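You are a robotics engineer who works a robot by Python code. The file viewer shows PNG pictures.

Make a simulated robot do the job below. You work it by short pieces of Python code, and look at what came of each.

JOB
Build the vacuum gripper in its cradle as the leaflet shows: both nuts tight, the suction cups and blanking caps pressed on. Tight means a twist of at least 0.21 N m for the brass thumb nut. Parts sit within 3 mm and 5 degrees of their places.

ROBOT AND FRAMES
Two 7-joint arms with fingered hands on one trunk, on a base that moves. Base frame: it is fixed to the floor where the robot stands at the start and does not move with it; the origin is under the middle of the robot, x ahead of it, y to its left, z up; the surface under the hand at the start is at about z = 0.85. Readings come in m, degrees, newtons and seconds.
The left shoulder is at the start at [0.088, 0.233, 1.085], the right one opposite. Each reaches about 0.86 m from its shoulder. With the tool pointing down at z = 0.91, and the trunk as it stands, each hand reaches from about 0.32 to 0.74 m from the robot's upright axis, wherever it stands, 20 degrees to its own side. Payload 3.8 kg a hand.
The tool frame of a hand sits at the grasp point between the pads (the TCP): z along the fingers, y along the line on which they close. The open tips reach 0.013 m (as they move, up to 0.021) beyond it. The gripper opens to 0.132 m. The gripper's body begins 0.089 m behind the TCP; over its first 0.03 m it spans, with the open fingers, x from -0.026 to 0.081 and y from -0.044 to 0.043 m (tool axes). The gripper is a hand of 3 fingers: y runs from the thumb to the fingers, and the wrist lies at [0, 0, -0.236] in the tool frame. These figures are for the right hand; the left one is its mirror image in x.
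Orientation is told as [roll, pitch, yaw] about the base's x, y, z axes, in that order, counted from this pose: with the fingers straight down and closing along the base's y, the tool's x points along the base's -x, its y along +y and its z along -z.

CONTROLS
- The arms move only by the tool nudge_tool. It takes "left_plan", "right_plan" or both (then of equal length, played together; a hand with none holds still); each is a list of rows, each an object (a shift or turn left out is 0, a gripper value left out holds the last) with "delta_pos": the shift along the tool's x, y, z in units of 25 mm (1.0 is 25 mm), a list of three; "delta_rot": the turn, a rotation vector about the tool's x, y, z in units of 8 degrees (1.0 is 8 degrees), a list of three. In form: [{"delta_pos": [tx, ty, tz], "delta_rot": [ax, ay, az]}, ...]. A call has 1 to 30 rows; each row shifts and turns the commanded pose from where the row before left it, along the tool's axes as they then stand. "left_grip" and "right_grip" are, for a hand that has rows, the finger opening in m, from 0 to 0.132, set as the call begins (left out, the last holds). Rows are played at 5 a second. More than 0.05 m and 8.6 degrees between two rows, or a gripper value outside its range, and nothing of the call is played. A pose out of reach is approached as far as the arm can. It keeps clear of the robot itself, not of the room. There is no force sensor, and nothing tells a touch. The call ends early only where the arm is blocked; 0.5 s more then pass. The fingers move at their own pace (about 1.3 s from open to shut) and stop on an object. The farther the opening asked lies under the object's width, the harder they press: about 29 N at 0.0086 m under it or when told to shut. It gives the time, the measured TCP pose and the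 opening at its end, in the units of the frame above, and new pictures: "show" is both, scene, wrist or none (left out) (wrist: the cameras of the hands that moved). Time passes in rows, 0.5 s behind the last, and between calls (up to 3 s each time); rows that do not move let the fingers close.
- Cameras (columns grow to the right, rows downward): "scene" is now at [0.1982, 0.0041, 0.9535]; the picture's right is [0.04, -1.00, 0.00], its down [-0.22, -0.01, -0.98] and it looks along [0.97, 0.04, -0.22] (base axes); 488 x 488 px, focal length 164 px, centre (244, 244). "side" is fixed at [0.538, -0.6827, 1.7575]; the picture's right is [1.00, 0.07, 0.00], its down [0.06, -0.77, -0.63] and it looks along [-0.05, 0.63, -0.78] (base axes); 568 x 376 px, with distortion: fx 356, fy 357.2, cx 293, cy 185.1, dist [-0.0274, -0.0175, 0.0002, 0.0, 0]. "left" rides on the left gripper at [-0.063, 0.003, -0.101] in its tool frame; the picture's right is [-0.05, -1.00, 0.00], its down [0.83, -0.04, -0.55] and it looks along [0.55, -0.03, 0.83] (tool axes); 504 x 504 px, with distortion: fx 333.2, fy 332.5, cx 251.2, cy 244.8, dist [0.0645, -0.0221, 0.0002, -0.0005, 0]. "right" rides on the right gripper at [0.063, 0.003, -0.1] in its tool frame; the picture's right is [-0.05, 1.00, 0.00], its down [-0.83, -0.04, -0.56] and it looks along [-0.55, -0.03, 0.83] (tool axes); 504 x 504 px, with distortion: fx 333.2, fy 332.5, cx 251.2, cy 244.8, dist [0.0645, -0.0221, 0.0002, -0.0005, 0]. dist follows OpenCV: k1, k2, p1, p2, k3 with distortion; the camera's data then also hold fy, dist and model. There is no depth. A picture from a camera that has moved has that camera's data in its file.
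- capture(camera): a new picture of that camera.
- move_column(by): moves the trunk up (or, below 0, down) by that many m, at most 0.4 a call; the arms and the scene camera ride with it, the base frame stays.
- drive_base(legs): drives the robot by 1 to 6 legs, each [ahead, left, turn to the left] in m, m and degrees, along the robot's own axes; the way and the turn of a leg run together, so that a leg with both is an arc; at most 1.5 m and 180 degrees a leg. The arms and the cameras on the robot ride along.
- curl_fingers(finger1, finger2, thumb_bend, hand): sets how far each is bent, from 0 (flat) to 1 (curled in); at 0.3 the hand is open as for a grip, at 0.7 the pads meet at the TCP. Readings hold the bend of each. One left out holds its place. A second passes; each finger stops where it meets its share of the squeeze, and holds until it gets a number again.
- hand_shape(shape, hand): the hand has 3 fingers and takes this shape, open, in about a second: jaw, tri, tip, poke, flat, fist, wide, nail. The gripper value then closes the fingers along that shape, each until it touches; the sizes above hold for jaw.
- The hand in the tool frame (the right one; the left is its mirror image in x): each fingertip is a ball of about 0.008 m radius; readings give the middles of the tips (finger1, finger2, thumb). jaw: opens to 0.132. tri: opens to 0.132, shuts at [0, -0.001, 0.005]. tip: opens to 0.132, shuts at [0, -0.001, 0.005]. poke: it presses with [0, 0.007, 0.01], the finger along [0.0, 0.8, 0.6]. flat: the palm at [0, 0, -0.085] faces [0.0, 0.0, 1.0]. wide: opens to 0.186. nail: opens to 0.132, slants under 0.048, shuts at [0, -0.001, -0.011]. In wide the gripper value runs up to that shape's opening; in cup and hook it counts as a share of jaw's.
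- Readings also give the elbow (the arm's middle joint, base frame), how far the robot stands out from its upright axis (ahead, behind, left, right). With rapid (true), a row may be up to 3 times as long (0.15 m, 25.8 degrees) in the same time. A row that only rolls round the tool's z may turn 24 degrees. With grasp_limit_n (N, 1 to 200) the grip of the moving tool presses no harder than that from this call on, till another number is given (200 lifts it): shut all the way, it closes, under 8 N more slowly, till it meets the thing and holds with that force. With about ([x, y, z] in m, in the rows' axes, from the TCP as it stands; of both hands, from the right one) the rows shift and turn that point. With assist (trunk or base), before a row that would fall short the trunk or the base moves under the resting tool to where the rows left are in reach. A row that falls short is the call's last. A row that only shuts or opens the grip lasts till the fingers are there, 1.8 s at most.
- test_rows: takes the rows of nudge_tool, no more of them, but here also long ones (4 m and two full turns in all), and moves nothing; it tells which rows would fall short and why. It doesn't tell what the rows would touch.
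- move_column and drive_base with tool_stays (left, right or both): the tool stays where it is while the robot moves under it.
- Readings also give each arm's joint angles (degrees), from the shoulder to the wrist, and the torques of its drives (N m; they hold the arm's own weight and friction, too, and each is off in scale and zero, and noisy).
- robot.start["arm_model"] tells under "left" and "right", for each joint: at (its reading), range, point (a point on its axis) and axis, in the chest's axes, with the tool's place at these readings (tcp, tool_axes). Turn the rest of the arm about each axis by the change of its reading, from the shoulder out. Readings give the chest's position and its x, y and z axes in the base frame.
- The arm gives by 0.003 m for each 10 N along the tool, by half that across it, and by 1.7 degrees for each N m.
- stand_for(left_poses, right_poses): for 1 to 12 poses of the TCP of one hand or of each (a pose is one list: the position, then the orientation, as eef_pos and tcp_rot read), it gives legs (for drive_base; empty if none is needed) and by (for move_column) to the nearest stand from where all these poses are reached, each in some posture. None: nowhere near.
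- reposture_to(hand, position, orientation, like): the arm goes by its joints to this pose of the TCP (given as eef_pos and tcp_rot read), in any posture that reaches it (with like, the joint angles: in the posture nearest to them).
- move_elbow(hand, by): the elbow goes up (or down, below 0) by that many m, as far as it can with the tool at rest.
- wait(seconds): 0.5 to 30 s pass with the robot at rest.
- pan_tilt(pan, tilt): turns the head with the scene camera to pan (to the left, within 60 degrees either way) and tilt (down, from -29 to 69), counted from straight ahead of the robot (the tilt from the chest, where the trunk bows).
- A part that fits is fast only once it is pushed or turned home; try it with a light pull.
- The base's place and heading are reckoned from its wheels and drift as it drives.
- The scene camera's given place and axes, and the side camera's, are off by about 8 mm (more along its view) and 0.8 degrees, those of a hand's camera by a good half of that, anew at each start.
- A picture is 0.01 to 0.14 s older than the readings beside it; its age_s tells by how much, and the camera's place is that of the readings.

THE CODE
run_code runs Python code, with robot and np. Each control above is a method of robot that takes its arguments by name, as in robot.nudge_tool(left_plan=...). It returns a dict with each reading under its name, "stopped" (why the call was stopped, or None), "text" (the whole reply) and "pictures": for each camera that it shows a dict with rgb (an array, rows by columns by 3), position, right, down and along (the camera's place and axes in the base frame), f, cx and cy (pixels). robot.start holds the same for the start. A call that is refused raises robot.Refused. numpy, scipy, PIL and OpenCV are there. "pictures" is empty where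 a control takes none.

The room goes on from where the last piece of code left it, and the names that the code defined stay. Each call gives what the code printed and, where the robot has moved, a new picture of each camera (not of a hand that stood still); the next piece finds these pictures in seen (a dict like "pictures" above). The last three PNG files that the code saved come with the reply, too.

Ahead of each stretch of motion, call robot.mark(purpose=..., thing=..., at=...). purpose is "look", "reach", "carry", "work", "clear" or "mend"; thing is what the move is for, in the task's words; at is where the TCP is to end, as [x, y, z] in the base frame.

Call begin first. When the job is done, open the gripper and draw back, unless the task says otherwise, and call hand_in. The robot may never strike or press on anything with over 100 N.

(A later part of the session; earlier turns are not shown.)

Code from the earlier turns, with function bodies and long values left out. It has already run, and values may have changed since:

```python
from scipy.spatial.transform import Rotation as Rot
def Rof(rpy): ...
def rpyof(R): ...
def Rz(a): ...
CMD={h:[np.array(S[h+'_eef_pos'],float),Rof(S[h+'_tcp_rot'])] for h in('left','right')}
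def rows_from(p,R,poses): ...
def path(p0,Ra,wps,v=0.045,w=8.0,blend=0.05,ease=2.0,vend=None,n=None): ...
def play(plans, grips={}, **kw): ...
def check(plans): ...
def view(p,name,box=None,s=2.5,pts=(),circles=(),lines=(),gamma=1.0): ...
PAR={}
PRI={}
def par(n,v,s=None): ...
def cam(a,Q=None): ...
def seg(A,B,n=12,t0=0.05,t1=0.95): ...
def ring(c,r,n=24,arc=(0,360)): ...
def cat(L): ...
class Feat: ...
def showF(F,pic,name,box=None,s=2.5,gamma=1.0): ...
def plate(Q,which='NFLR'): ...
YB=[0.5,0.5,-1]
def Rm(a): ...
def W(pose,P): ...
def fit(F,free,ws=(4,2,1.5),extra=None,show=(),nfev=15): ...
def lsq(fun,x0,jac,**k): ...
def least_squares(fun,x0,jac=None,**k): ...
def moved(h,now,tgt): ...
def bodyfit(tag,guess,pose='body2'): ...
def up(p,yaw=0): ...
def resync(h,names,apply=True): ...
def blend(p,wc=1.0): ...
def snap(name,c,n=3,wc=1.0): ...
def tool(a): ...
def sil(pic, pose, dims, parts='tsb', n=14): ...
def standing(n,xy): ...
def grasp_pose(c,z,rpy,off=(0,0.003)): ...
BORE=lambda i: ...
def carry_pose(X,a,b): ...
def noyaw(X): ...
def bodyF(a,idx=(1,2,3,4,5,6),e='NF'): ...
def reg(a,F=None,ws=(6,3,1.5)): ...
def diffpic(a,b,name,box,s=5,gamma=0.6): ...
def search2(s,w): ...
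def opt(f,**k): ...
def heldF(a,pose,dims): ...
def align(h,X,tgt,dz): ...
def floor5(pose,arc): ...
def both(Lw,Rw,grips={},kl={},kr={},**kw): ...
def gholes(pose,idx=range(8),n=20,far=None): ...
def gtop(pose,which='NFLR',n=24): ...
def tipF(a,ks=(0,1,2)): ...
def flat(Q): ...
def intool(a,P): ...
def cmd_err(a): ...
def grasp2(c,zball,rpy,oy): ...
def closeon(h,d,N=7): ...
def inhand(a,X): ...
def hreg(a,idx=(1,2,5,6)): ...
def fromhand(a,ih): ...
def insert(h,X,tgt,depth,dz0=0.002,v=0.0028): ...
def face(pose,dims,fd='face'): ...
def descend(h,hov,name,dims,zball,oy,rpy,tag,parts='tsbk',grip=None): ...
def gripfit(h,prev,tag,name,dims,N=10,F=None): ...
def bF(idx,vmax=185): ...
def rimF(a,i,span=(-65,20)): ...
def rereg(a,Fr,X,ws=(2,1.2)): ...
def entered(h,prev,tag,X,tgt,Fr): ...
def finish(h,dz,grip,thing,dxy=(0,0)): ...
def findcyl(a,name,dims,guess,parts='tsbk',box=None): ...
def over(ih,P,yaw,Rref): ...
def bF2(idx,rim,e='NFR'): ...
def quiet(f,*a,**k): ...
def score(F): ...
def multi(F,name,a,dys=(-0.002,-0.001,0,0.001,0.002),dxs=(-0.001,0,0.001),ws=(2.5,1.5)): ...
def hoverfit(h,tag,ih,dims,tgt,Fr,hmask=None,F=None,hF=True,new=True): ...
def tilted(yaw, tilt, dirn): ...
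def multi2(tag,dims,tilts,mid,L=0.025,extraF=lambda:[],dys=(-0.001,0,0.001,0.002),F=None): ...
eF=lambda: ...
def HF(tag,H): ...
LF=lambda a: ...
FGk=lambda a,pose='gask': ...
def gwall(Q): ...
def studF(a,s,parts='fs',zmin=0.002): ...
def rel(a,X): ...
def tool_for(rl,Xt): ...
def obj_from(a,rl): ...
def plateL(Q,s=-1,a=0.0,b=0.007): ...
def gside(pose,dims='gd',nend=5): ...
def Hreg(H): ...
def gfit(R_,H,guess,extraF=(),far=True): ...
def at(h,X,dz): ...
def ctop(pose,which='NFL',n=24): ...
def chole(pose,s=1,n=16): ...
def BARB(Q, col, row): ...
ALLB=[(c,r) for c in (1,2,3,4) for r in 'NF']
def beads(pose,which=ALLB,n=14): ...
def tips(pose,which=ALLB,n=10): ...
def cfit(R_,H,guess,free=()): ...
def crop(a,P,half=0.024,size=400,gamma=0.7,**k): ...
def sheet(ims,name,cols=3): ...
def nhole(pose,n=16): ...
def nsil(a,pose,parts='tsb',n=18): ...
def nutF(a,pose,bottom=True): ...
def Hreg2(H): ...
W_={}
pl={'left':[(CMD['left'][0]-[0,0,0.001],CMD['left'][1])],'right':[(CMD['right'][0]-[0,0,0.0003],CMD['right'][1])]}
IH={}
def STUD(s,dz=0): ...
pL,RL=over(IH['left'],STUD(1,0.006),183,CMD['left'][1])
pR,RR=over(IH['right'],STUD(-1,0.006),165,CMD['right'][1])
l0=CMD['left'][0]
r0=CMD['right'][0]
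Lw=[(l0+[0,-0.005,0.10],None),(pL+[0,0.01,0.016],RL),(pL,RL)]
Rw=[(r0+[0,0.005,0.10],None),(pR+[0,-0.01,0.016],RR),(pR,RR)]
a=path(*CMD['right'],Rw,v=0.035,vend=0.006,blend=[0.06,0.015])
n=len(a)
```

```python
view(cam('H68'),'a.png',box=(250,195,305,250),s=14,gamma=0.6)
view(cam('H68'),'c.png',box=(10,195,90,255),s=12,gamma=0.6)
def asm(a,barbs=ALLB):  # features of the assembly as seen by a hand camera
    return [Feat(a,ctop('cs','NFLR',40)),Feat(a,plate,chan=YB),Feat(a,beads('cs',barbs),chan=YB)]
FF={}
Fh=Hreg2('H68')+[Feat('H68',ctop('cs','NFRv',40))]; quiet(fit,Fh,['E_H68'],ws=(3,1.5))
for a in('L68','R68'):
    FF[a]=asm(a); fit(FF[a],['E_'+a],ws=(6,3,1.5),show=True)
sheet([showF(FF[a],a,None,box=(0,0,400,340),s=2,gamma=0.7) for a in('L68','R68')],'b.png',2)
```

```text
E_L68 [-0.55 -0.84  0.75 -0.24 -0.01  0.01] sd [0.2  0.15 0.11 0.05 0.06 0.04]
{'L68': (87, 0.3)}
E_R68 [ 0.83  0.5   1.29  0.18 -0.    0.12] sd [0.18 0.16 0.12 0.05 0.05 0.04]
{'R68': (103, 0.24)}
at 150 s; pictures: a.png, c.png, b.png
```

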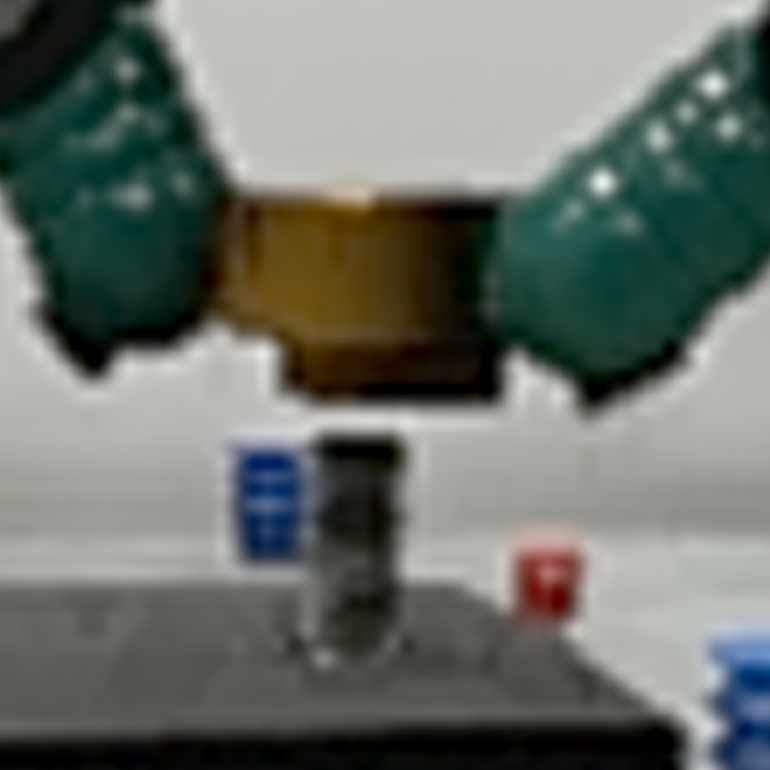

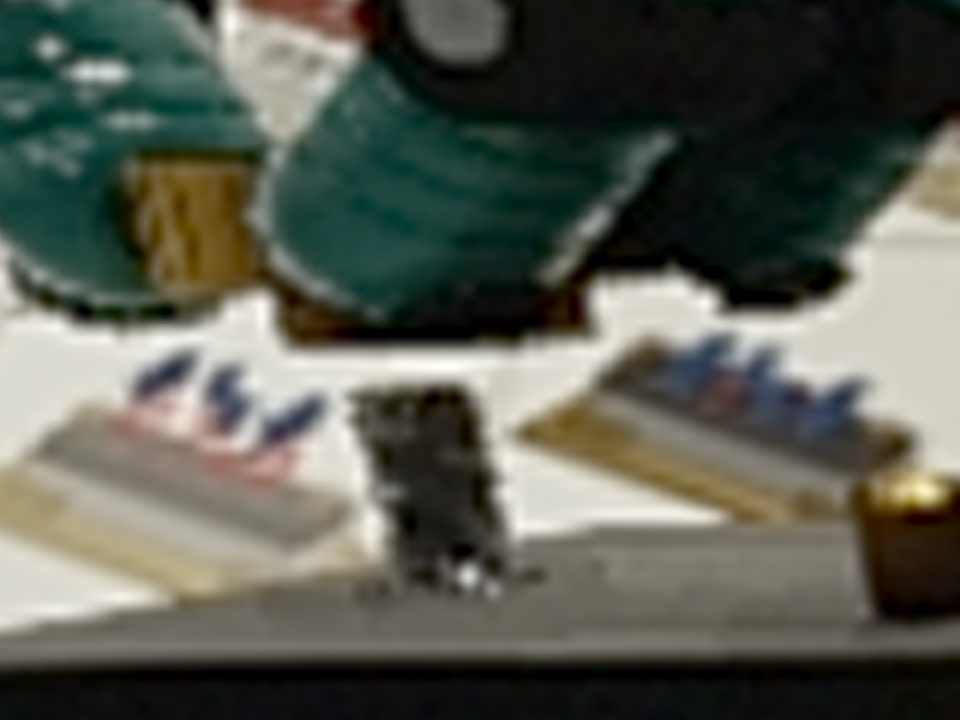

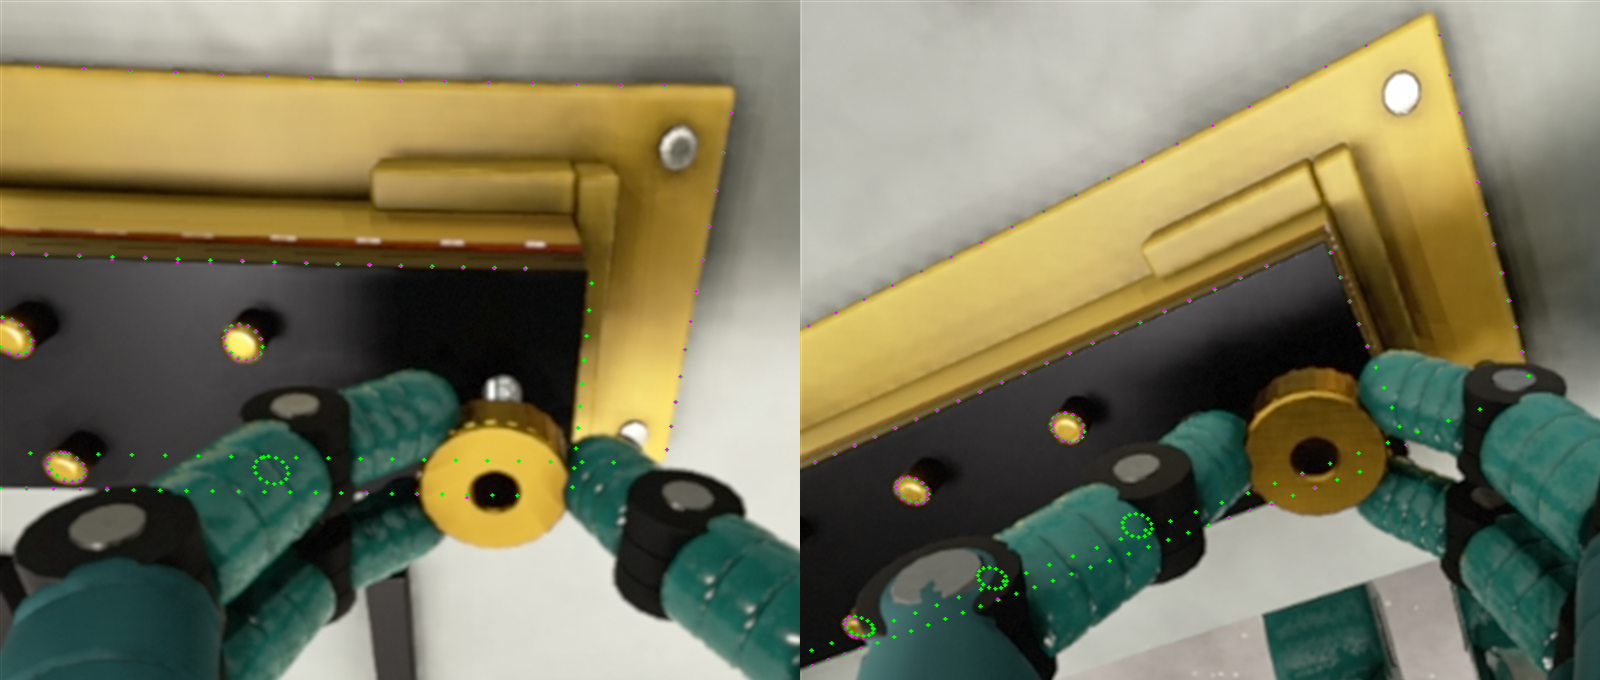

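```python
par('col',[0.0085,0.0038],[.001,.001])
def collar(H,pose):
    C=cam(H)['position']
    def fn(Q):
        X=Q[pose]; r,d=Q['col']; c=Rm(X[3:]).T@(C-X[:3]); a0=np.degrees(np.arctan2(c[1],c[0])); L=[ring([0,0,-d],r,8,(a0+125,a0+250) if c[2]<-d else (a0-55,a0+70))]
        for s in(1,-1):
            u=np.array([np.cos(np.radians(a0+s*87)),np.sin(np.radians(a0+s*87)),0])*r; L.append(seg(u+[0,0,-0.001],u+[0,0,-d+0.0006],5))
        return tuple(W(X,a) for a in cat(L))
    return opt(Feat(H,fn),teal=0.9)
def studs2(H,s):
    C=cam(H)['position']
    def fn(Q):
        r,y,h,rf,hs=Q['stud']; X=Q['body']; c=Rm(X[3:]).T@(C-X[:3])-[0,s*y,0]; a0=np.arctan2(c[1],c[0]); L=[ring([0,s*y,h],rf,4,(np.degrees(a0)+140,np.degrees(a0)+246))]
        for k in(1,-1):
            u=np.array([np.cos(a0+k*np.pi/2),np.sin(a0+k*np.pi/2),0])*r+[0,s*y,0]; L.append(seg(u+[0,0,0.026],u+[0,0,0.033],6))
        return tuple(W(X,x) for x in cat(L))
    return Feat(H,fn)
def heldnut(a,pose): return [opt(Feat(a,nsil(a,pose,'t',24),chan=YB),teal=0.5),Feat(a,nhole(pose,20)),opt(Feat(a,nsil(a,pose,'b',24),chan=YB,sig=1.0),teal=0.3)]
F=list(Fh)+[studs2('H68',1),studs2('H68',-1)]
for h,a in(('left','L68'),('right','R68')):
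    n='hn'+h[0]; par(n,fromhand(a,IH[h]),[.002,.002,.001,.012,.012,1e-5]); Fq=heldnut(a,n); quiet(fit,Fq,[n],ws=(4,2)); print(h,'hand only',(PAR[n][:3]-STUD(1 if h=='left' else -1))*1000)
    F+=Fq+FF[a]+[collar('H68',n)]
PRI['cs']=(PAR['cs'].copy(),np.array([.0004,.0004,.0005,.001,.003,.002]))
fit(F,['hnl','hnr','col','cs','E_L68','E_R68','E_H68'],ws=(3,2,1.5),show=True)
for h,s in(('left',1),('right',-1)): print(h,'collar bottom - stud top',(W(PAR['hn'+h[0]],[0,0,-PAR['col'][1]])-STUD(s))*1000, inhand(h[0].upper()+'68',PAR['hn'+h[0]]))
print((PAR['cs']-PAR['body'])*([1000]*3+[57.3]*3))
sheet([showF(F,'H68',None,box=(250,195,305,250),s=10,gamma=0.6),showF(F,'H68',None,box=(15,195,70,250),s=10,gamma=0.6),showF(F,'R68',None,box=(203,170,313,280),s=5,gamma=0.6),showF(F,'L68',None,box=(193,175,303,285),s=5,gamma=0.6)],'a.png',2)
```

```text
left hand only [ 3.8531 -0.9608  4.7423]
right hand only [-0.936  -1.7128  4.1854]
hnl [354.7  210.53 940.7    0.44   1.18   0.  ] sd [0.17 0.14 0.25 0.49 0.41 0.  ]
hnr [371.09 -26.46 939.96  -0.4   -0.79  -0.  ] sd [0.23 0.13 0.28 0.49 0.49 0.  ]
col [8.7  2.82] sd [0.09 0.25]
cs [361.85  93.89 917.76   0.02   0.16   4.9 ] sd [0.08 0.1  0.1  0.04 0.1  0.04]
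E_L68 [-0.03 -0.2   0.42 -0.15 -0.14 -0.04] sd [0.22 0.21 0.15 0.06 0.06 0.04]
E_R68 [ 0.7  -0.26  1.09 -0.    0.02  0.18] sd [0.21 0.25 0.14 0.06 0.05 0.04]
E_H68 [-0.19  0.02 -0.08  0.    0.01 -0.04] sd [0.24 0.21 0.17 0.07 0.06 0.03]
{'H68': (268, 0.24), 'L68': (147, 0.27), 'R68': (158, 0.22)}
left collar bottom - stud top [ 3.5114 -0.6763  2.9102] (array([0.0014, 0.0024, 0.0127]), array([ 0.0273,  0.0114, -0.9996]))
right collar bottom - stud top [-0.0273 -1.9578  2.172 ] (array([0.0006, 0.0027, 0.0122]), array([-0.0049, -0.0089, -0.9999]))
[ 0.7072  0.5313 17.6473  0.0175  0.1584  0.0459]
at 150 s; pictures: a.png
```

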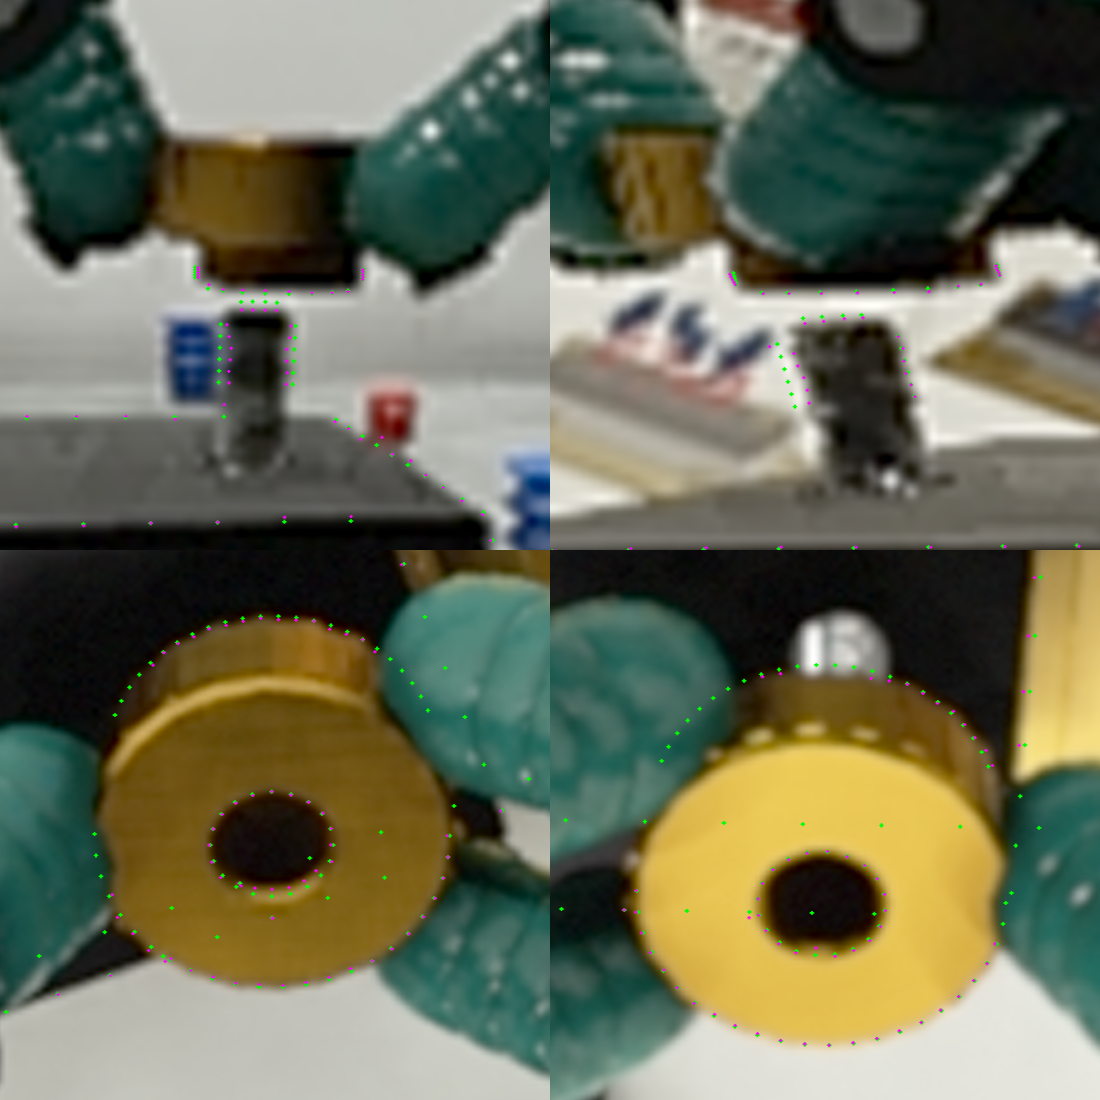

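```python
SO=np.array([0.0005,0.0002,0])
def nut_to(h,X,dz,s,k=0.6):
    now=X.copy(); now[3:5]*=k
    return moved(h,now,np.r_[STUD(s,dz+PAR['col'][1])+SO,0,0,0])
Lw=[nut_to('left',PAR['hnl'],dz,1) for dz in(0.0015,-0.005)]; Rw=[nut_to('right',PAR['hnr'],dz,-1) for dz in(0.0015,-0.005)]
robot.mark(purpose='carry',thing='brass thumb nuts',at=[float(x) for x in Rw[-1][0]])
a=path(*CMD['left'],Lw[:1],n=2,ease=0.3)+path(*Lw[0],Lw[1:],n=4); b=path(*CMD['right'],Rw[:1],n=2,ease=0.3)+path(*Rw[0],Rw[1:],n=4)
print(check({'left':a,'right':b}))
play({'left':a,'right':b})
def nutcheck(tag,hands=('left','right')):
    H='H%d'%tag; snap(H,'scene'); Fh=Hreg2(H)+[Feat(H,ctop('cs','NFRv',40))]; quiet(fit,Fh,['E_'+H],ws=(3,1.5)); ims=[]
    for h in hands:
        a=h[0].upper()+str(tag); snap(a,h); Fa=asm(a); quiet(fit,Fa,['E_'+a],ws=(6,3,1.5))
        n='hn'+h[0]; par(n,fromhand(a,IH[h]),[.002,.002,.002,.02,.02,1e-5]); Fq=heldnut(a,n); quiet(fit,Fq,[n],ws=(5,3,1.5)); s=1 if h=='left' else -1
        IH[h]=inhand(a,PAR[n]); print(h,'collar bottom - stud top',np.round((W(PAR[n],[0,0,-PAR['col'][1]])-STUD(s)-SO)*1000,2),'tilt',np.round(np.degrees(PAR[n][3:5]),1),'in hand',np.round(IH[h][0]*1000,1),'E',np.round(PAR['E_'+a][:3]*1000,1))
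        ims.append(showF(Fq,a,None,box=(185,160,325,300),s=4,gamma=0.6))
    sheet(ims+[view(cam(H),None,box=(15,195,85,265),s=8,gamma=0.6),view(cam(H),None,box=(240,195,310,265),s=8,gamma=0.6)],'a.png',2)
for h,a in(('left','L68'),('right','R68')): IH[h]=inhand(a,PAR['hn'+h[0]])
nutcheck(69)
```

```text
True
t=151.3 left pos [0.3503, 0.2141, 0.9452] rot [0.0, 0.7, -176.9] gap 0.0192 err mm [ 3.4 -0.2 -0.4] deg [0.4 0.4 0.1]
   q [106.0, 86.4, -54.0, 137.8, -69.5, 95.1, 172.1] tau [7.01, 3.95, 6.11, -1.28, 0.01, -0.05, -0.02] bend [0.64, 0.63, 0.65] tips [[-0.0116, 0.0171, 0.005], [0.0121, 0.0184, 0.0056], [0.0, -0.0176, 0.0034]]
t=151.3 right pos [0.3719, -0.0205, 0.9468] rot [-0.4, 0.2, 165.2] gap 0.0198 err mm [-0.4  0.2 -0.1] deg [-0.1 -0.5  0.2]
   q [115.2, 44.5, -59.0, 118.7, 101.7, -101.6, -153.7] tau [13.31, 3.53, 6.34, -0.75, -0.16, 0.08, 0.0] bend [0.63, 0.64, 0.65] tips [[0.0116, 0.0184, 0.0048], [-0.0125, 0.0179, 0.0052], [0.0007, -0.0168, 0.0045]]
left collar bottom - stud top [-0.27  0.68 -5.05] tilt [0.3 1.1] in hand [ 1.3  2.4 12.5] E [-0.1  0.2  0.7]
right collar bottom - stud top [-0.88  0.14 -5.17] tilt [0.  0.2] in hand [ 0.2  2.6 12.9] E [ 0.6 -0.2  1.1]
at 151 s; pictures: scene, right, left, side, a.png
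```

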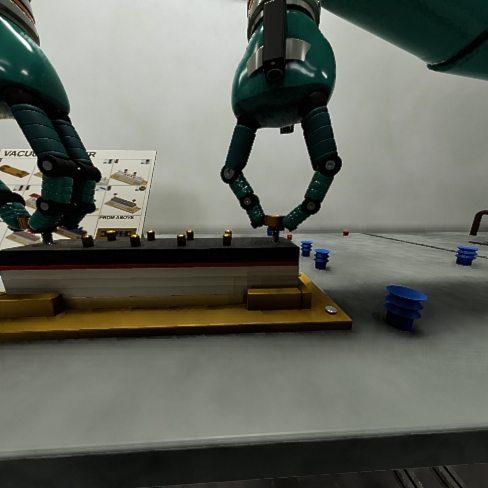

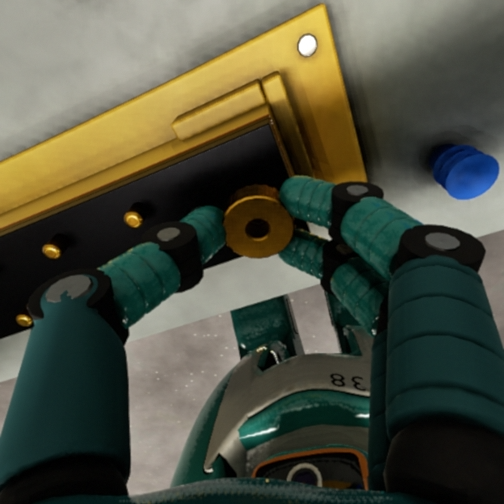

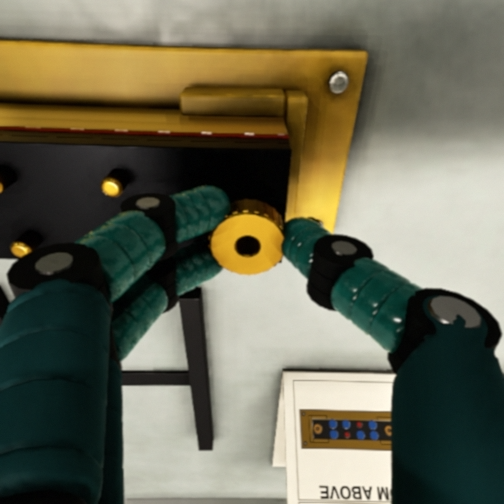

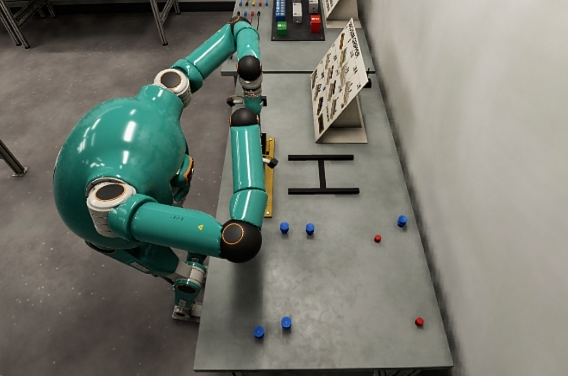

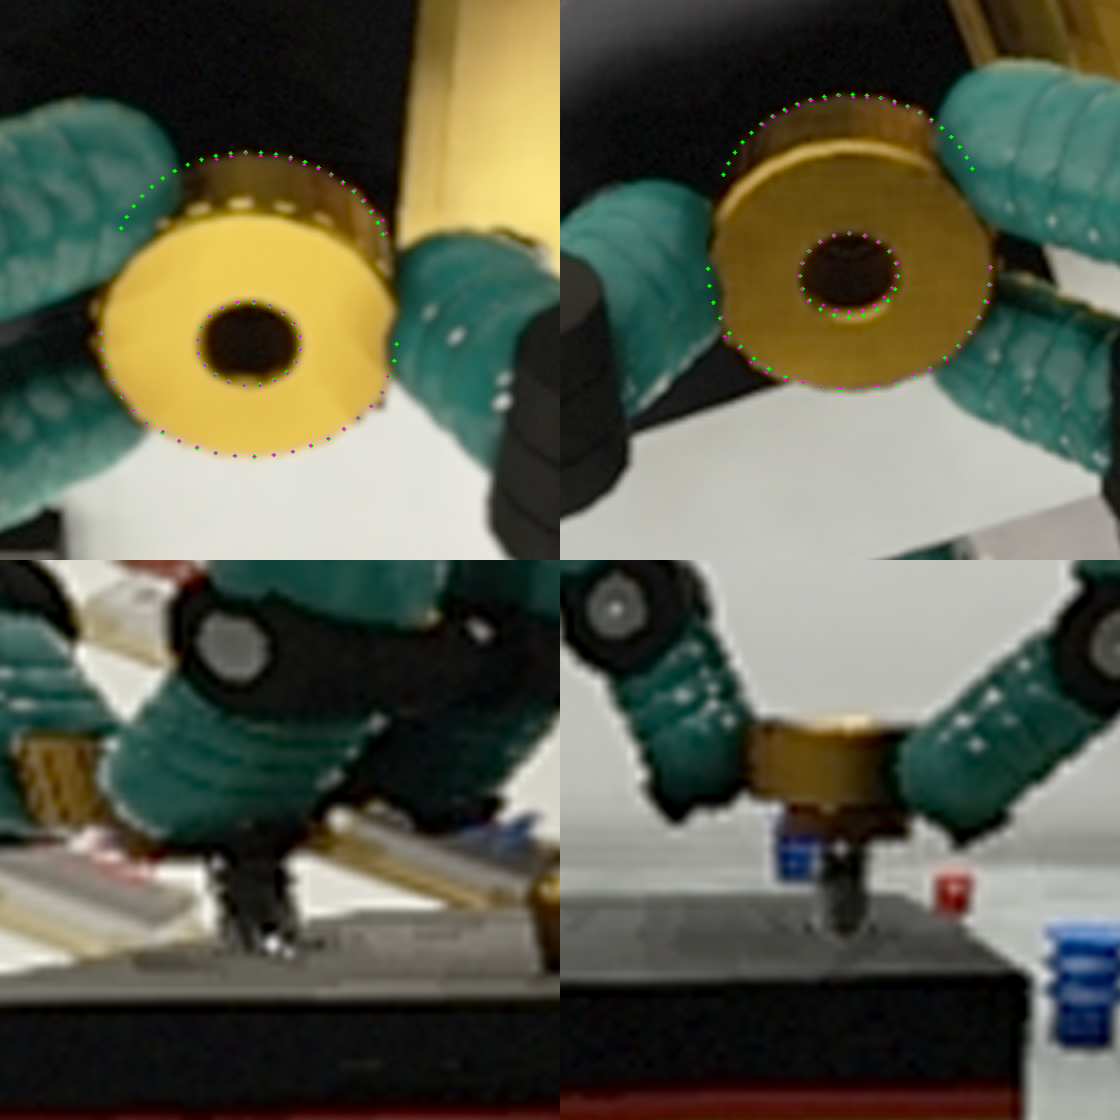

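```python
def nut_shift(h,dz,k=0.6):
    s=1 if h=='left' else -1; X=PAR['hn'+h[0]]; e=(W(X,[0,0,-PAR['col'][1]])-STUD(s)-SO)
    return (CMD[h][0]+[-k*e[0],-k*e[1],dz],CMD[h][1])
both([nut_shift('left',-0.0055)],[nut_shift('right',-0.0055)],kl=dict(n=4),kr=dict(n=4))
nutcheck(70)
```

```text
t=152.4 left pos [0.35, 0.2142, 0.9391] rot [0.0, 0.7, -176.9] gap 0.0191 err mm [ 2.9  0.4 -1. ] deg [0.4 0.4 0.1]
   q [105.2, 86.3, -54.3, 138.2, -70.5, 94.5, 172.2] tau [6.66, 3.72, 5.77, -0.84, 0.17, 0.16, -0.01] bend [0.64, 0.64, 0.65] tips [[-0.0116, 0.0171, 0.005], [0.0121, 0.0184, 0.0056], [0.0, -0.0176, 0.0034]]
t=152.4 right pos [0.3717, -0.0222, 0.9412] rot [-0.4, 0.2, 165.2] gap 0.0198 err mm [-1.1 -1.5 -0.2] deg [-0.1 -0.5  0.2]
   q [114.6, 44.4, -59.4, 118.9, 101.1, -101.3, -153.8] tau [12.67, 4.01, 5.99, -1.24, -0.93, -0.05, -0.03] bend [0.63, 0.64, 0.65] tips [[0.0116, 0.0184, 0.0048], [-0.0125, 0.0179, 0.0052], [0.0007, -0.0168, 0.0045]]
left collar bottom - stud top [ -0.63   0.8  -10.21] tilt [0.7 0.5] in hand [ 0.7  2.3 11.6] E [0.2 0.2 1. ]
right collar bottom - stud top [-0.03  0.18 -8.54] tilt [1.5 0.2] in hand [ 0.7  2.4 11.3] E [ 0.1 -0.3  1. ]
at 152 s; pictures: scene, right, left, side, a.png
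```

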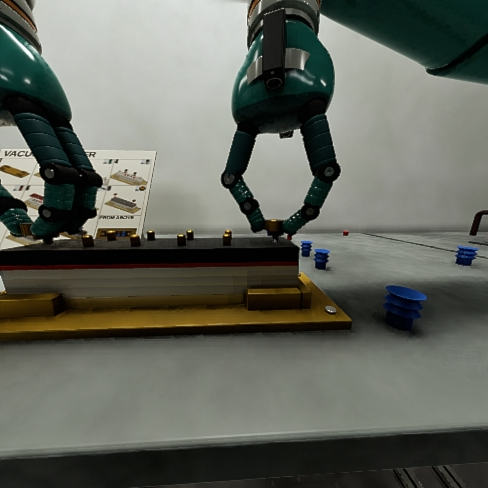

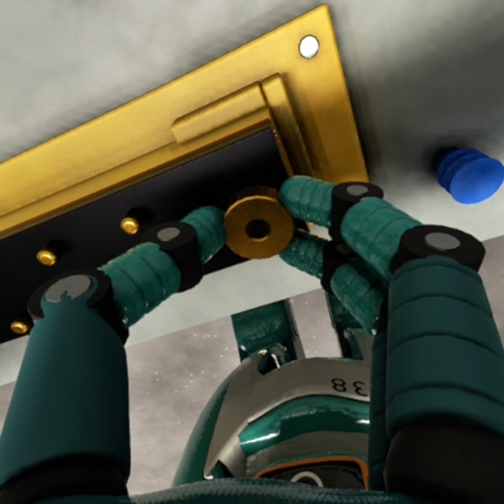

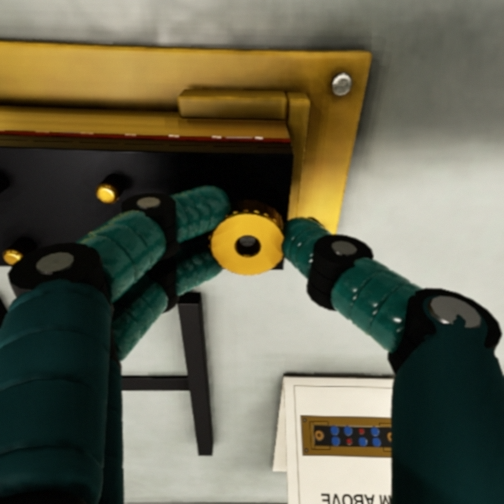

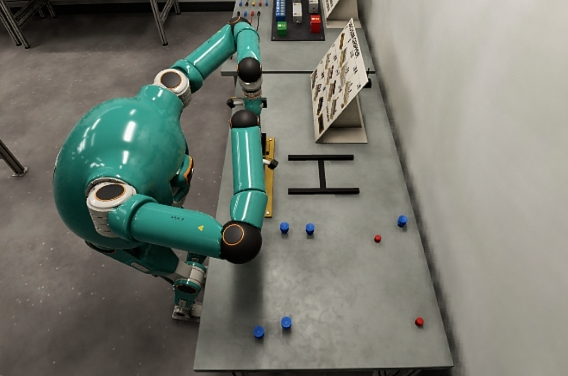

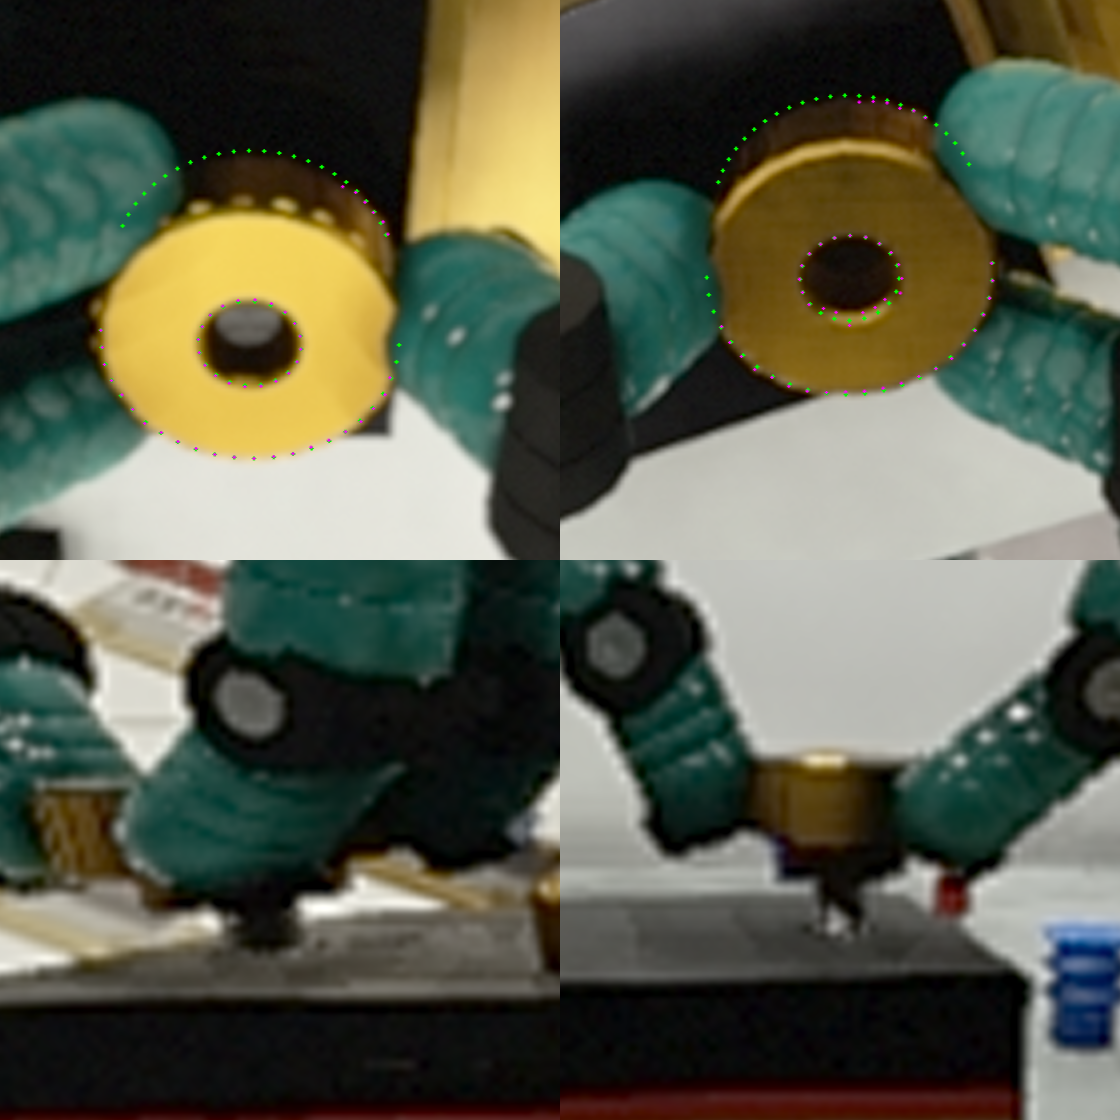

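```python
both([(CMD['left'][0]+[0.0002,-0.0003,-0.0035],None)],[(CMD['right'][0]+[0,0.0002,-0.0035],None)],kl=dict(n=3),kr=dict(n=3))
nutcheck(71)
```

```text
t=153.1 left pos [0.3494, 0.2149, 0.9393] rot [0.1, 0.8, -176.9] gap 0.0194 err mm [2.1 1.4 2.7] deg [0.3 0.3 0.1]
   q [104.9, 86.2, -54.4, 138.2, -70.8, 94.3, 172.3] tau [5.65, 3.58, 4.35, -0.34, 0.3, -0.1, 0.02] bend [0.65, 0.64, 0.65] tips [[-0.0116, 0.0171, 0.005], [0.0121, 0.0184, 0.0056], [0.0, -0.0176, 0.0034]]
t=153.1 right pos [0.3726, -0.0208, 0.9391] rot [-0.4, 0.2, 165.2] gap 0.0198 err mm [-0.2 -0.3  1.2] deg [-0.1 -0.5  0.2]
   q [114.3, 44.3, -59.6, 119.1, 100.7, -101.1, -153.7] tau [12.78, 4.03, 5.61, -1.65, -0.93, -0.13, -0.04] bend [0.64, 0.64, 0.65] tips [[0.0116, 0.0184, 0.0048], [-0.0125, 0.0179, 0.0052], [0.0007, -0.0168, 0.0045]]
left collar bottom - stud top [ -0.44   0.08 -11.06] tilt [0.2 1.3] in hand [ 0.8  2.2 11.1] E [-0.4  0.7  0.5]
right collar bottom - stud top [ -0.4    0.62 -11.04] tilt [ 1.6 -0.5] in hand [ 0.9  2.3 10.9] E [0.7 0.2 1.5]
at 153 s; pictures: scene, right, side, a.png
```

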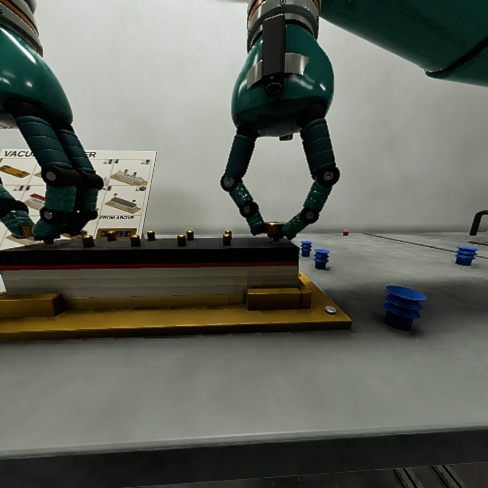

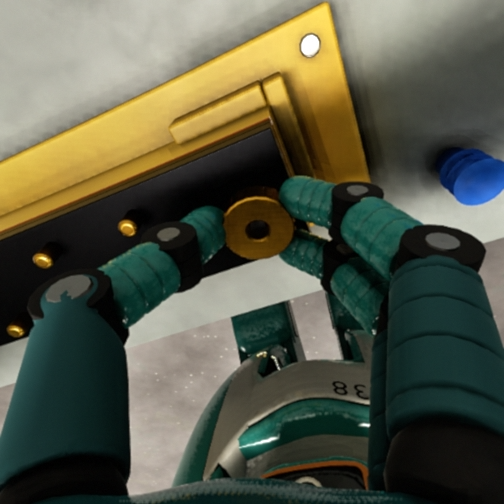

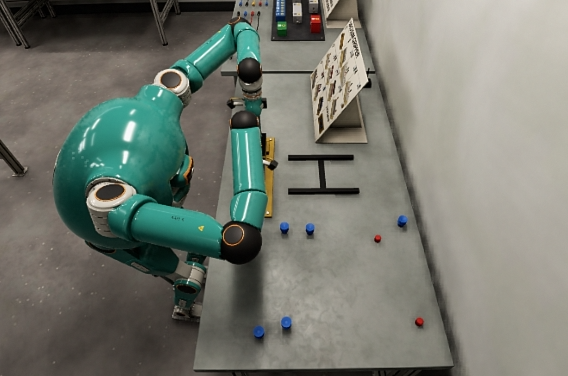

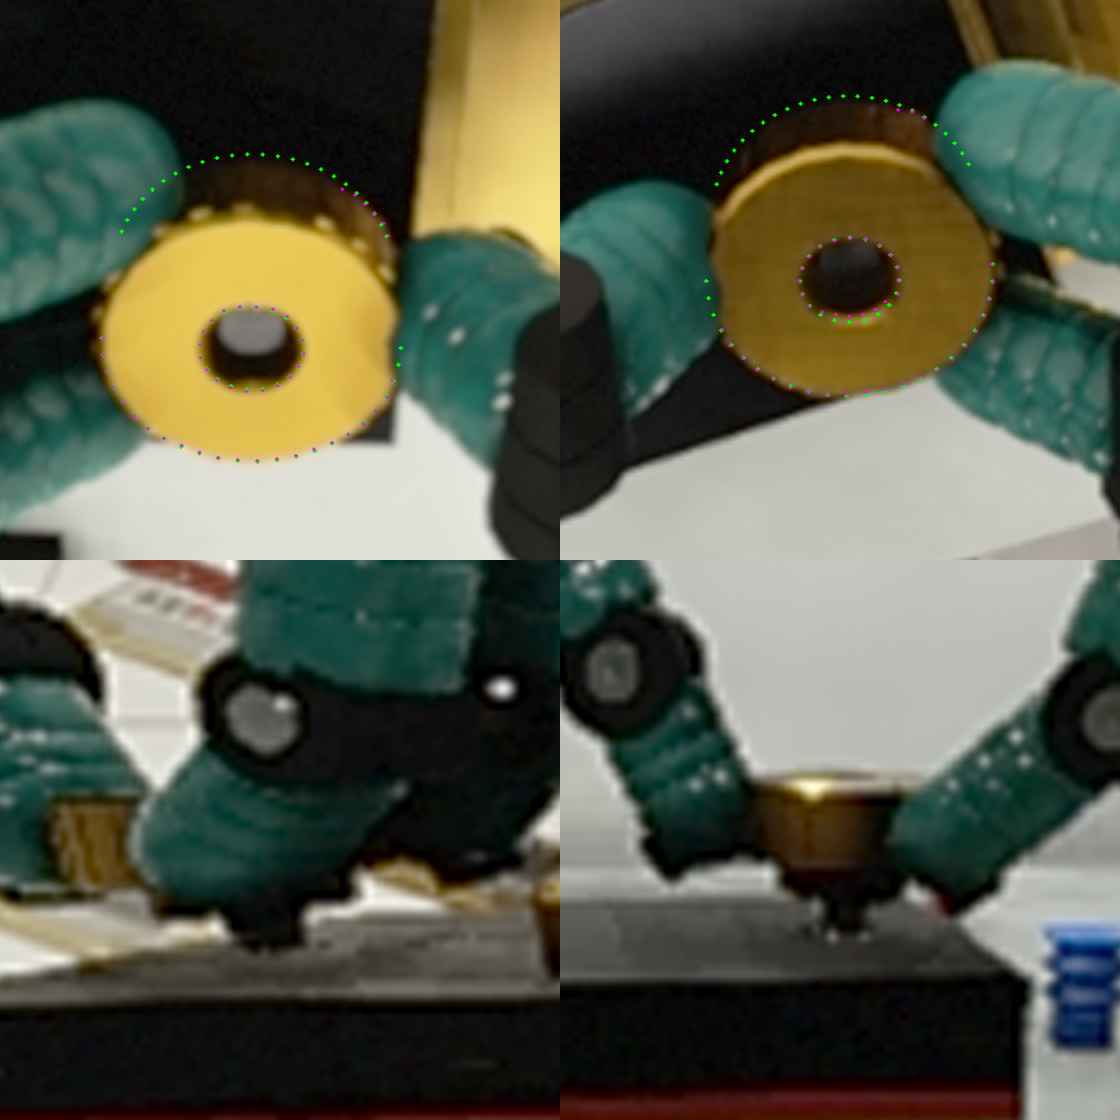

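```python
def spin(h,ang,dz=0.0,step=16.0,n=None,c_tool=None,level=None,shift=(0,0,0),ease=1.5):
    # turn about the vertical through the held part; ang<0 is clockwise from above
    p,R=CMD[h]; ct=np.array(IH[h][0] if c_tool is None else c_tool); c=p+R@ct
    T=abs(ang)/step; e=min(ease,T); M=n or int(np.ceil(T+e)); tt=np.arange(1,M+1)/M*(T+e)
    s=np.where(tt<e,tt**2/(2*e),np.where(tt>T,T-(T+e-tt)**2/(2*e),tt-e/2))/T; s[-1]=1
    out=[]
    for u in s:
        k=min(1,u*abs(ang)/45); L=np.eye(3) if level is None else Rot.from_rotvec(np.array(level)*k).as_matrix()
        Q=L@R@Rz(-ang*u); out.append((c+np.array(shift)*k+[0,0,dz*u]-Q@ct,Q))
    return out
for h in('left','right'): print(h,rpyof(CMD[h][1]),rpyof(tool(h[0].upper()+'71')[1]),rpyof(tool(h[0].upper()+'70')[1]),rpyof(tool(h[0].upper()+'69')[1]))
a=spin('left',-330,n=23); b=spin('right',-320,n=23)
print(rpyof(a[5][1]),rpyof(a[-1][1]))
for kw in({},{'rapid':True}):
    try: print(robot.test_rows(left_plan=rows_from(*CMD['left'],a),right_plan=rows_from(*CMD['right'],b),**kw)['text'])
    except Exception as e: print('ERR',e)
```

```text
left [   0.4133    1.0358 -176.9944] [   0.2212    0.9247 -177.0198] [   0.2704    0.8296 -177.0247] [   0.2305    0.8736 -177.0101]
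right [ -0.3943  -0.2918 165.0004] [ -0.2568  -0.0018 165.0753] [ -0.3111  -0.0002 165.0609] [ -0.2346   0.0108 165.0854]
[ -0.9519   0.581  102.6492] [   0.8758    0.6904 -146.9929]
every row is in reach
left fingertips at the last pose, as now bent (base frame): [[0.348, 0.192, 0.931], [0.369, 0.204, 0.932], [0.339, 0.228, 0.932]]
right fingertips at the last pose, as now bent (base frame): [[0.39, -0.034, 0.932], [0.368, -0.043, 0.931], [0.364, -0.007, 0.933]]
every row is in reach
left fingertips at the last pose, as now bent (base frame): [[0.348, 0.192, 0.931], [0.369, 0.204, 0.932], [0.339, 0.228, 0.932]]
right fingertips at the last pose, as now bent (base frame): [[0.39, -0.034, 0.932], [0.368, -0.043, 0.931], [0.364, -0.007, 0.933]]
at 153 s; pictures: scene, side
```

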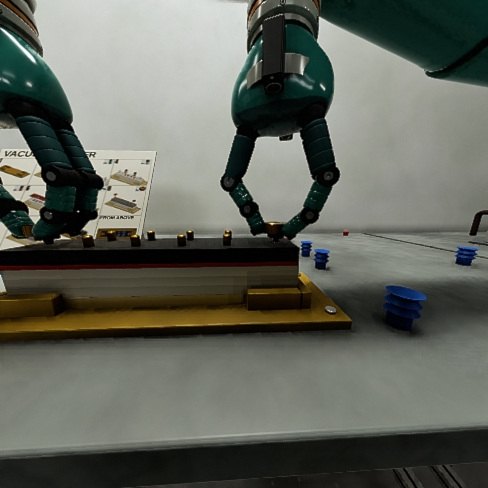

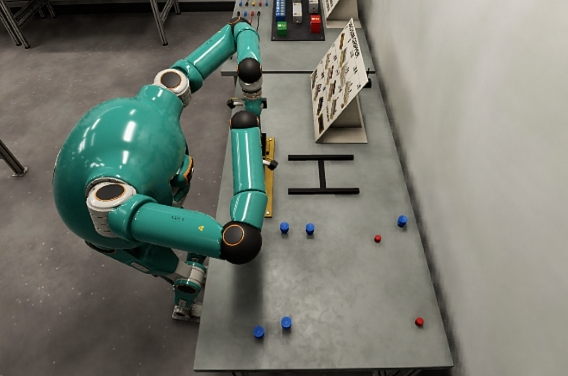

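```python
def levelvec(a): z=tool(a)[1][:,2]; return np.cross(z,[0,0,-1])
def playspin(pl,grips={},**kw):
    try: return play(pl,grips,**kw)
    except robot.Refused as e:
        print('refused:',e); return play(pl,grips,rapid=True,**kw)
robot.mark(purpose='work',thing='brass thumb nuts',at=[0.371,-0.024,0.933])
IH['left']=(np.array([0.0008,0.0022,0.0111]),IH['left'][1]); IH['right']=(np.array([0.0006,0.0023,0.0109]),IH['right'][1])
a=spin('left',-150,dz=-0.001,n=13,level=levelvec('L71')*0.8); b=spin('right',-150,dz=-0.0022,n=13,level=levelvec('R71')*0.8)
playspin({'left':a,'right':b})
nutcheck(72)
```

```text
t=156.0 left pos [0.3527, 0.2097, 0.9377] rot [-0.3, -0.3, 33.4] gap 0.0197 err mm [ 2.5 -0.3  2. ] deg [ 0.1 -0.1  0.4]
   q [94.7, 81.0, -42.6, 136.7, -72.5, 100.6, 24.4] tau [5.77, 4.37, 4.81, -0.02, 0.48, -0.24, -0.06] bend [0.65, 0.64, 0.64] tips [[-0.0116, 0.0171, 0.005], [0.0121, 0.0173, 0.0038], [0.0, -0.0176, 0.0034]]
t=156.0 right pos [0.3735, -0.0256, 0.937] rot [0.1, -0.5, 15.4] gap 0.0206 err mm [-0.5 -0.7  1.4] deg [-0.  -0.7  0.4]
   q [122.1, 48.7, -69.9, 119.7, 104.2, -92.0, -6.3] tau [12.01, 2.5, 4.96, -1.82, -0.82, 0.68, 0.04] bend [0.64, 0.65, 0.65] tips [[0.0123, 0.0186, 0.0037], [-0.0126, 0.0176, 0.0056], [0.0007, -0.0168, 0.0045]]
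left collar bottom - stud top [ -0.51  -0.79 -12.01] tilt [-0.4 -1.3] in hand [ 0.8  1.7 10.9] E [-0.2 -0.2  0.4]
right collar bottom - stud top [  0.06   0.   -11.51] tilt [-0.5 -0.2] in hand [ 1.5  2.5 10.2] E [-0.6 -0.3  0.2]
at 156 s; pictures: scene, right, left, side, a.png
```

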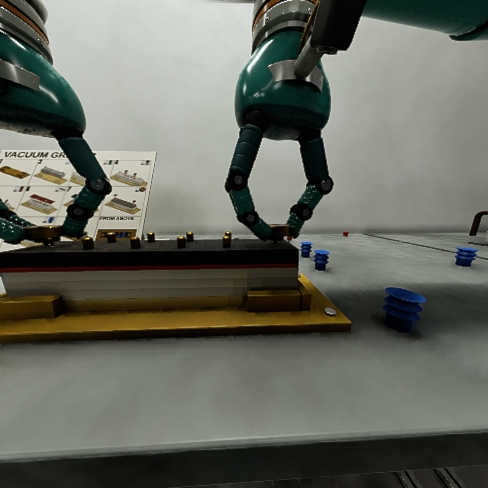

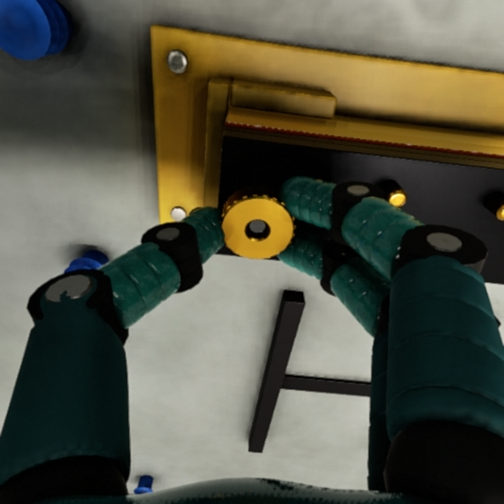

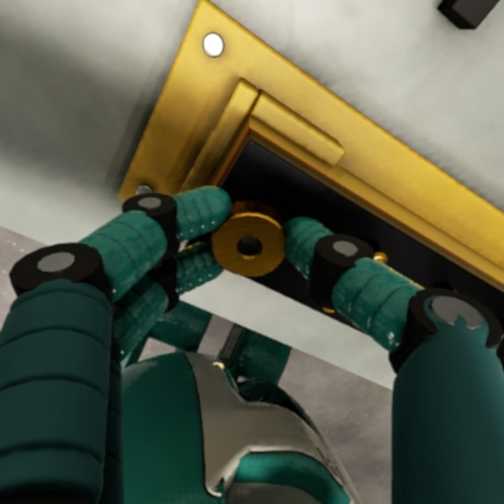

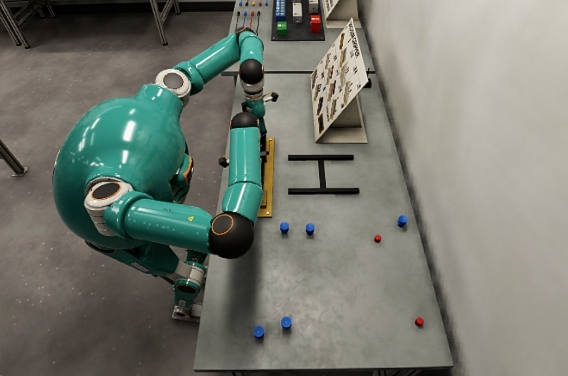

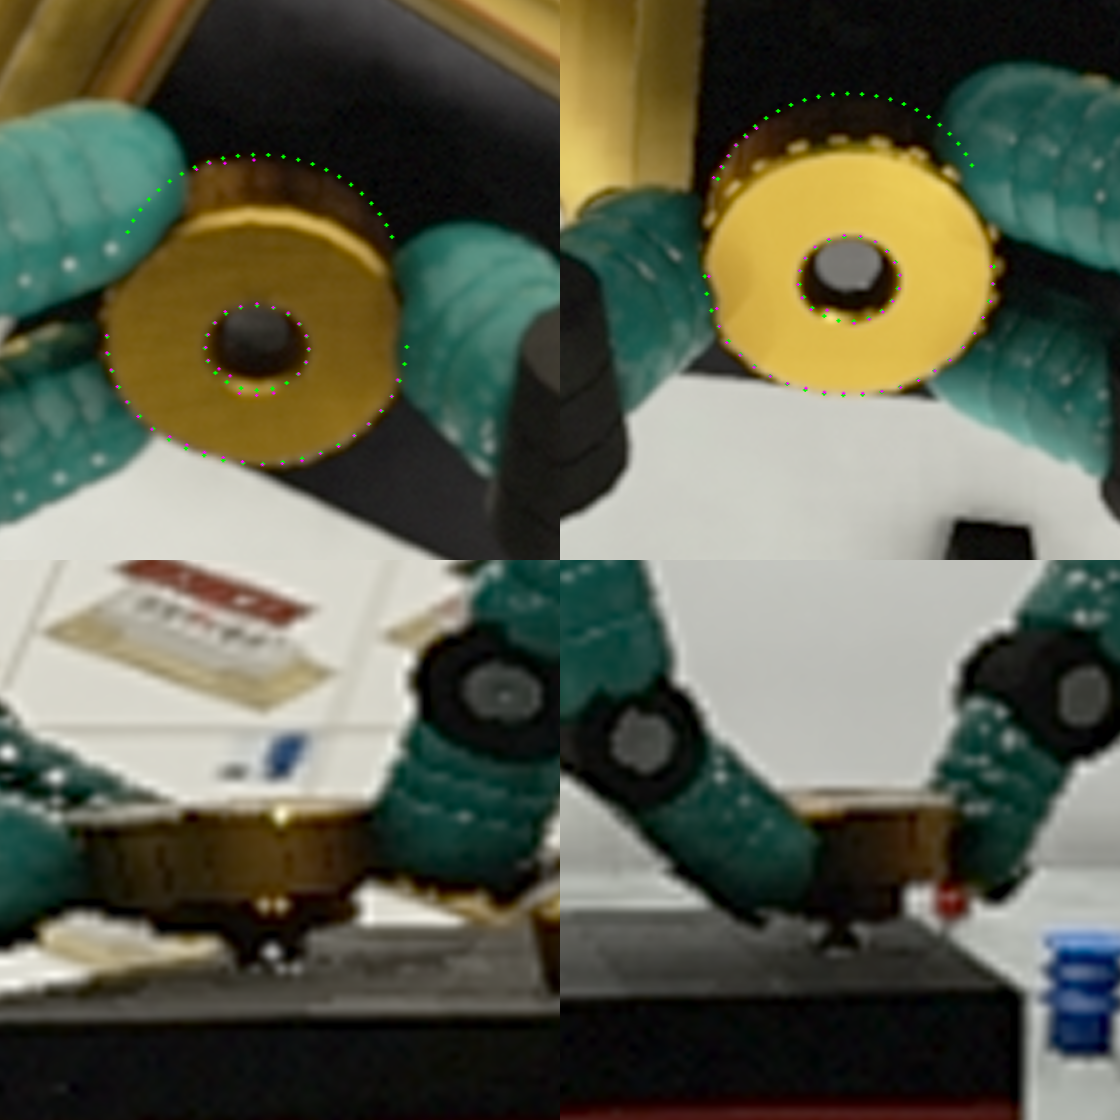

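```python
a=spin('left',-188,dz=-0.0008,n=12,shift=(0.0002,0.0003,0)); b=spin('right',-172,dz=-0.0008,n=12)
if check({'left':a,'right':b}): playspin({'left':a,'right':b})
nutcheck(73)
```

```text
t=159.1 left pos [0.3483, 0.2128, 0.9357] rot [0.3, 0.2, -155.3] gap 0.0198 err mm [1.  0.5 0.9] deg [ 0.  -0.  -0.3]
   q [88.1, 77.7, -34.2, 137.1, -73.2, 105.4, -162.6] tau [6.04, 4.84, 4.69, -0.6, -0.35, -0.09, -0.08] bend [0.65, 0.64, 0.64] tips [[-0.0116, 0.0171, 0.005], [0.0121, 0.0173, 0.0038], [0.0, -0.0176, 0.0034]]
t=159.1 right pos [0.3688, -0.0229, 0.9373] rot [-0.1, 0.6, -157.2] gap 0.0192 err mm [-0.8 -1.6  2.4] deg [ 0.1 -0.7 -0.2]
   q [136.6, 50.8, -86.8, 120.3, 110.6, -78.1, 162.9] tau [10.42, 2.49, 4.19, -1.56, -0.49, 0.33, 0.02] bend [0.64, 0.65, 0.65] tips [[0.0123, 0.0186, 0.0037], [-0.0126, 0.0176, 0.0056], [0.0007, -0.0168, 0.0045]]
left collar bottom - stud top [ -0.08  -0.13 -12.71] tilt [-0.4 -0.3] in hand [ 1.3  2.1 11.2] E [-0.2  0.6 -0.1]
right collar bottom - stud top [ -0.42   0.02 -12.26] tilt [-0.2 -0.3] in hand [ 1.1  2.4 10.3] E [ 0.3 -0.3  0.4]
at 159 s; pictures: scene, right, left, side, a.png
```

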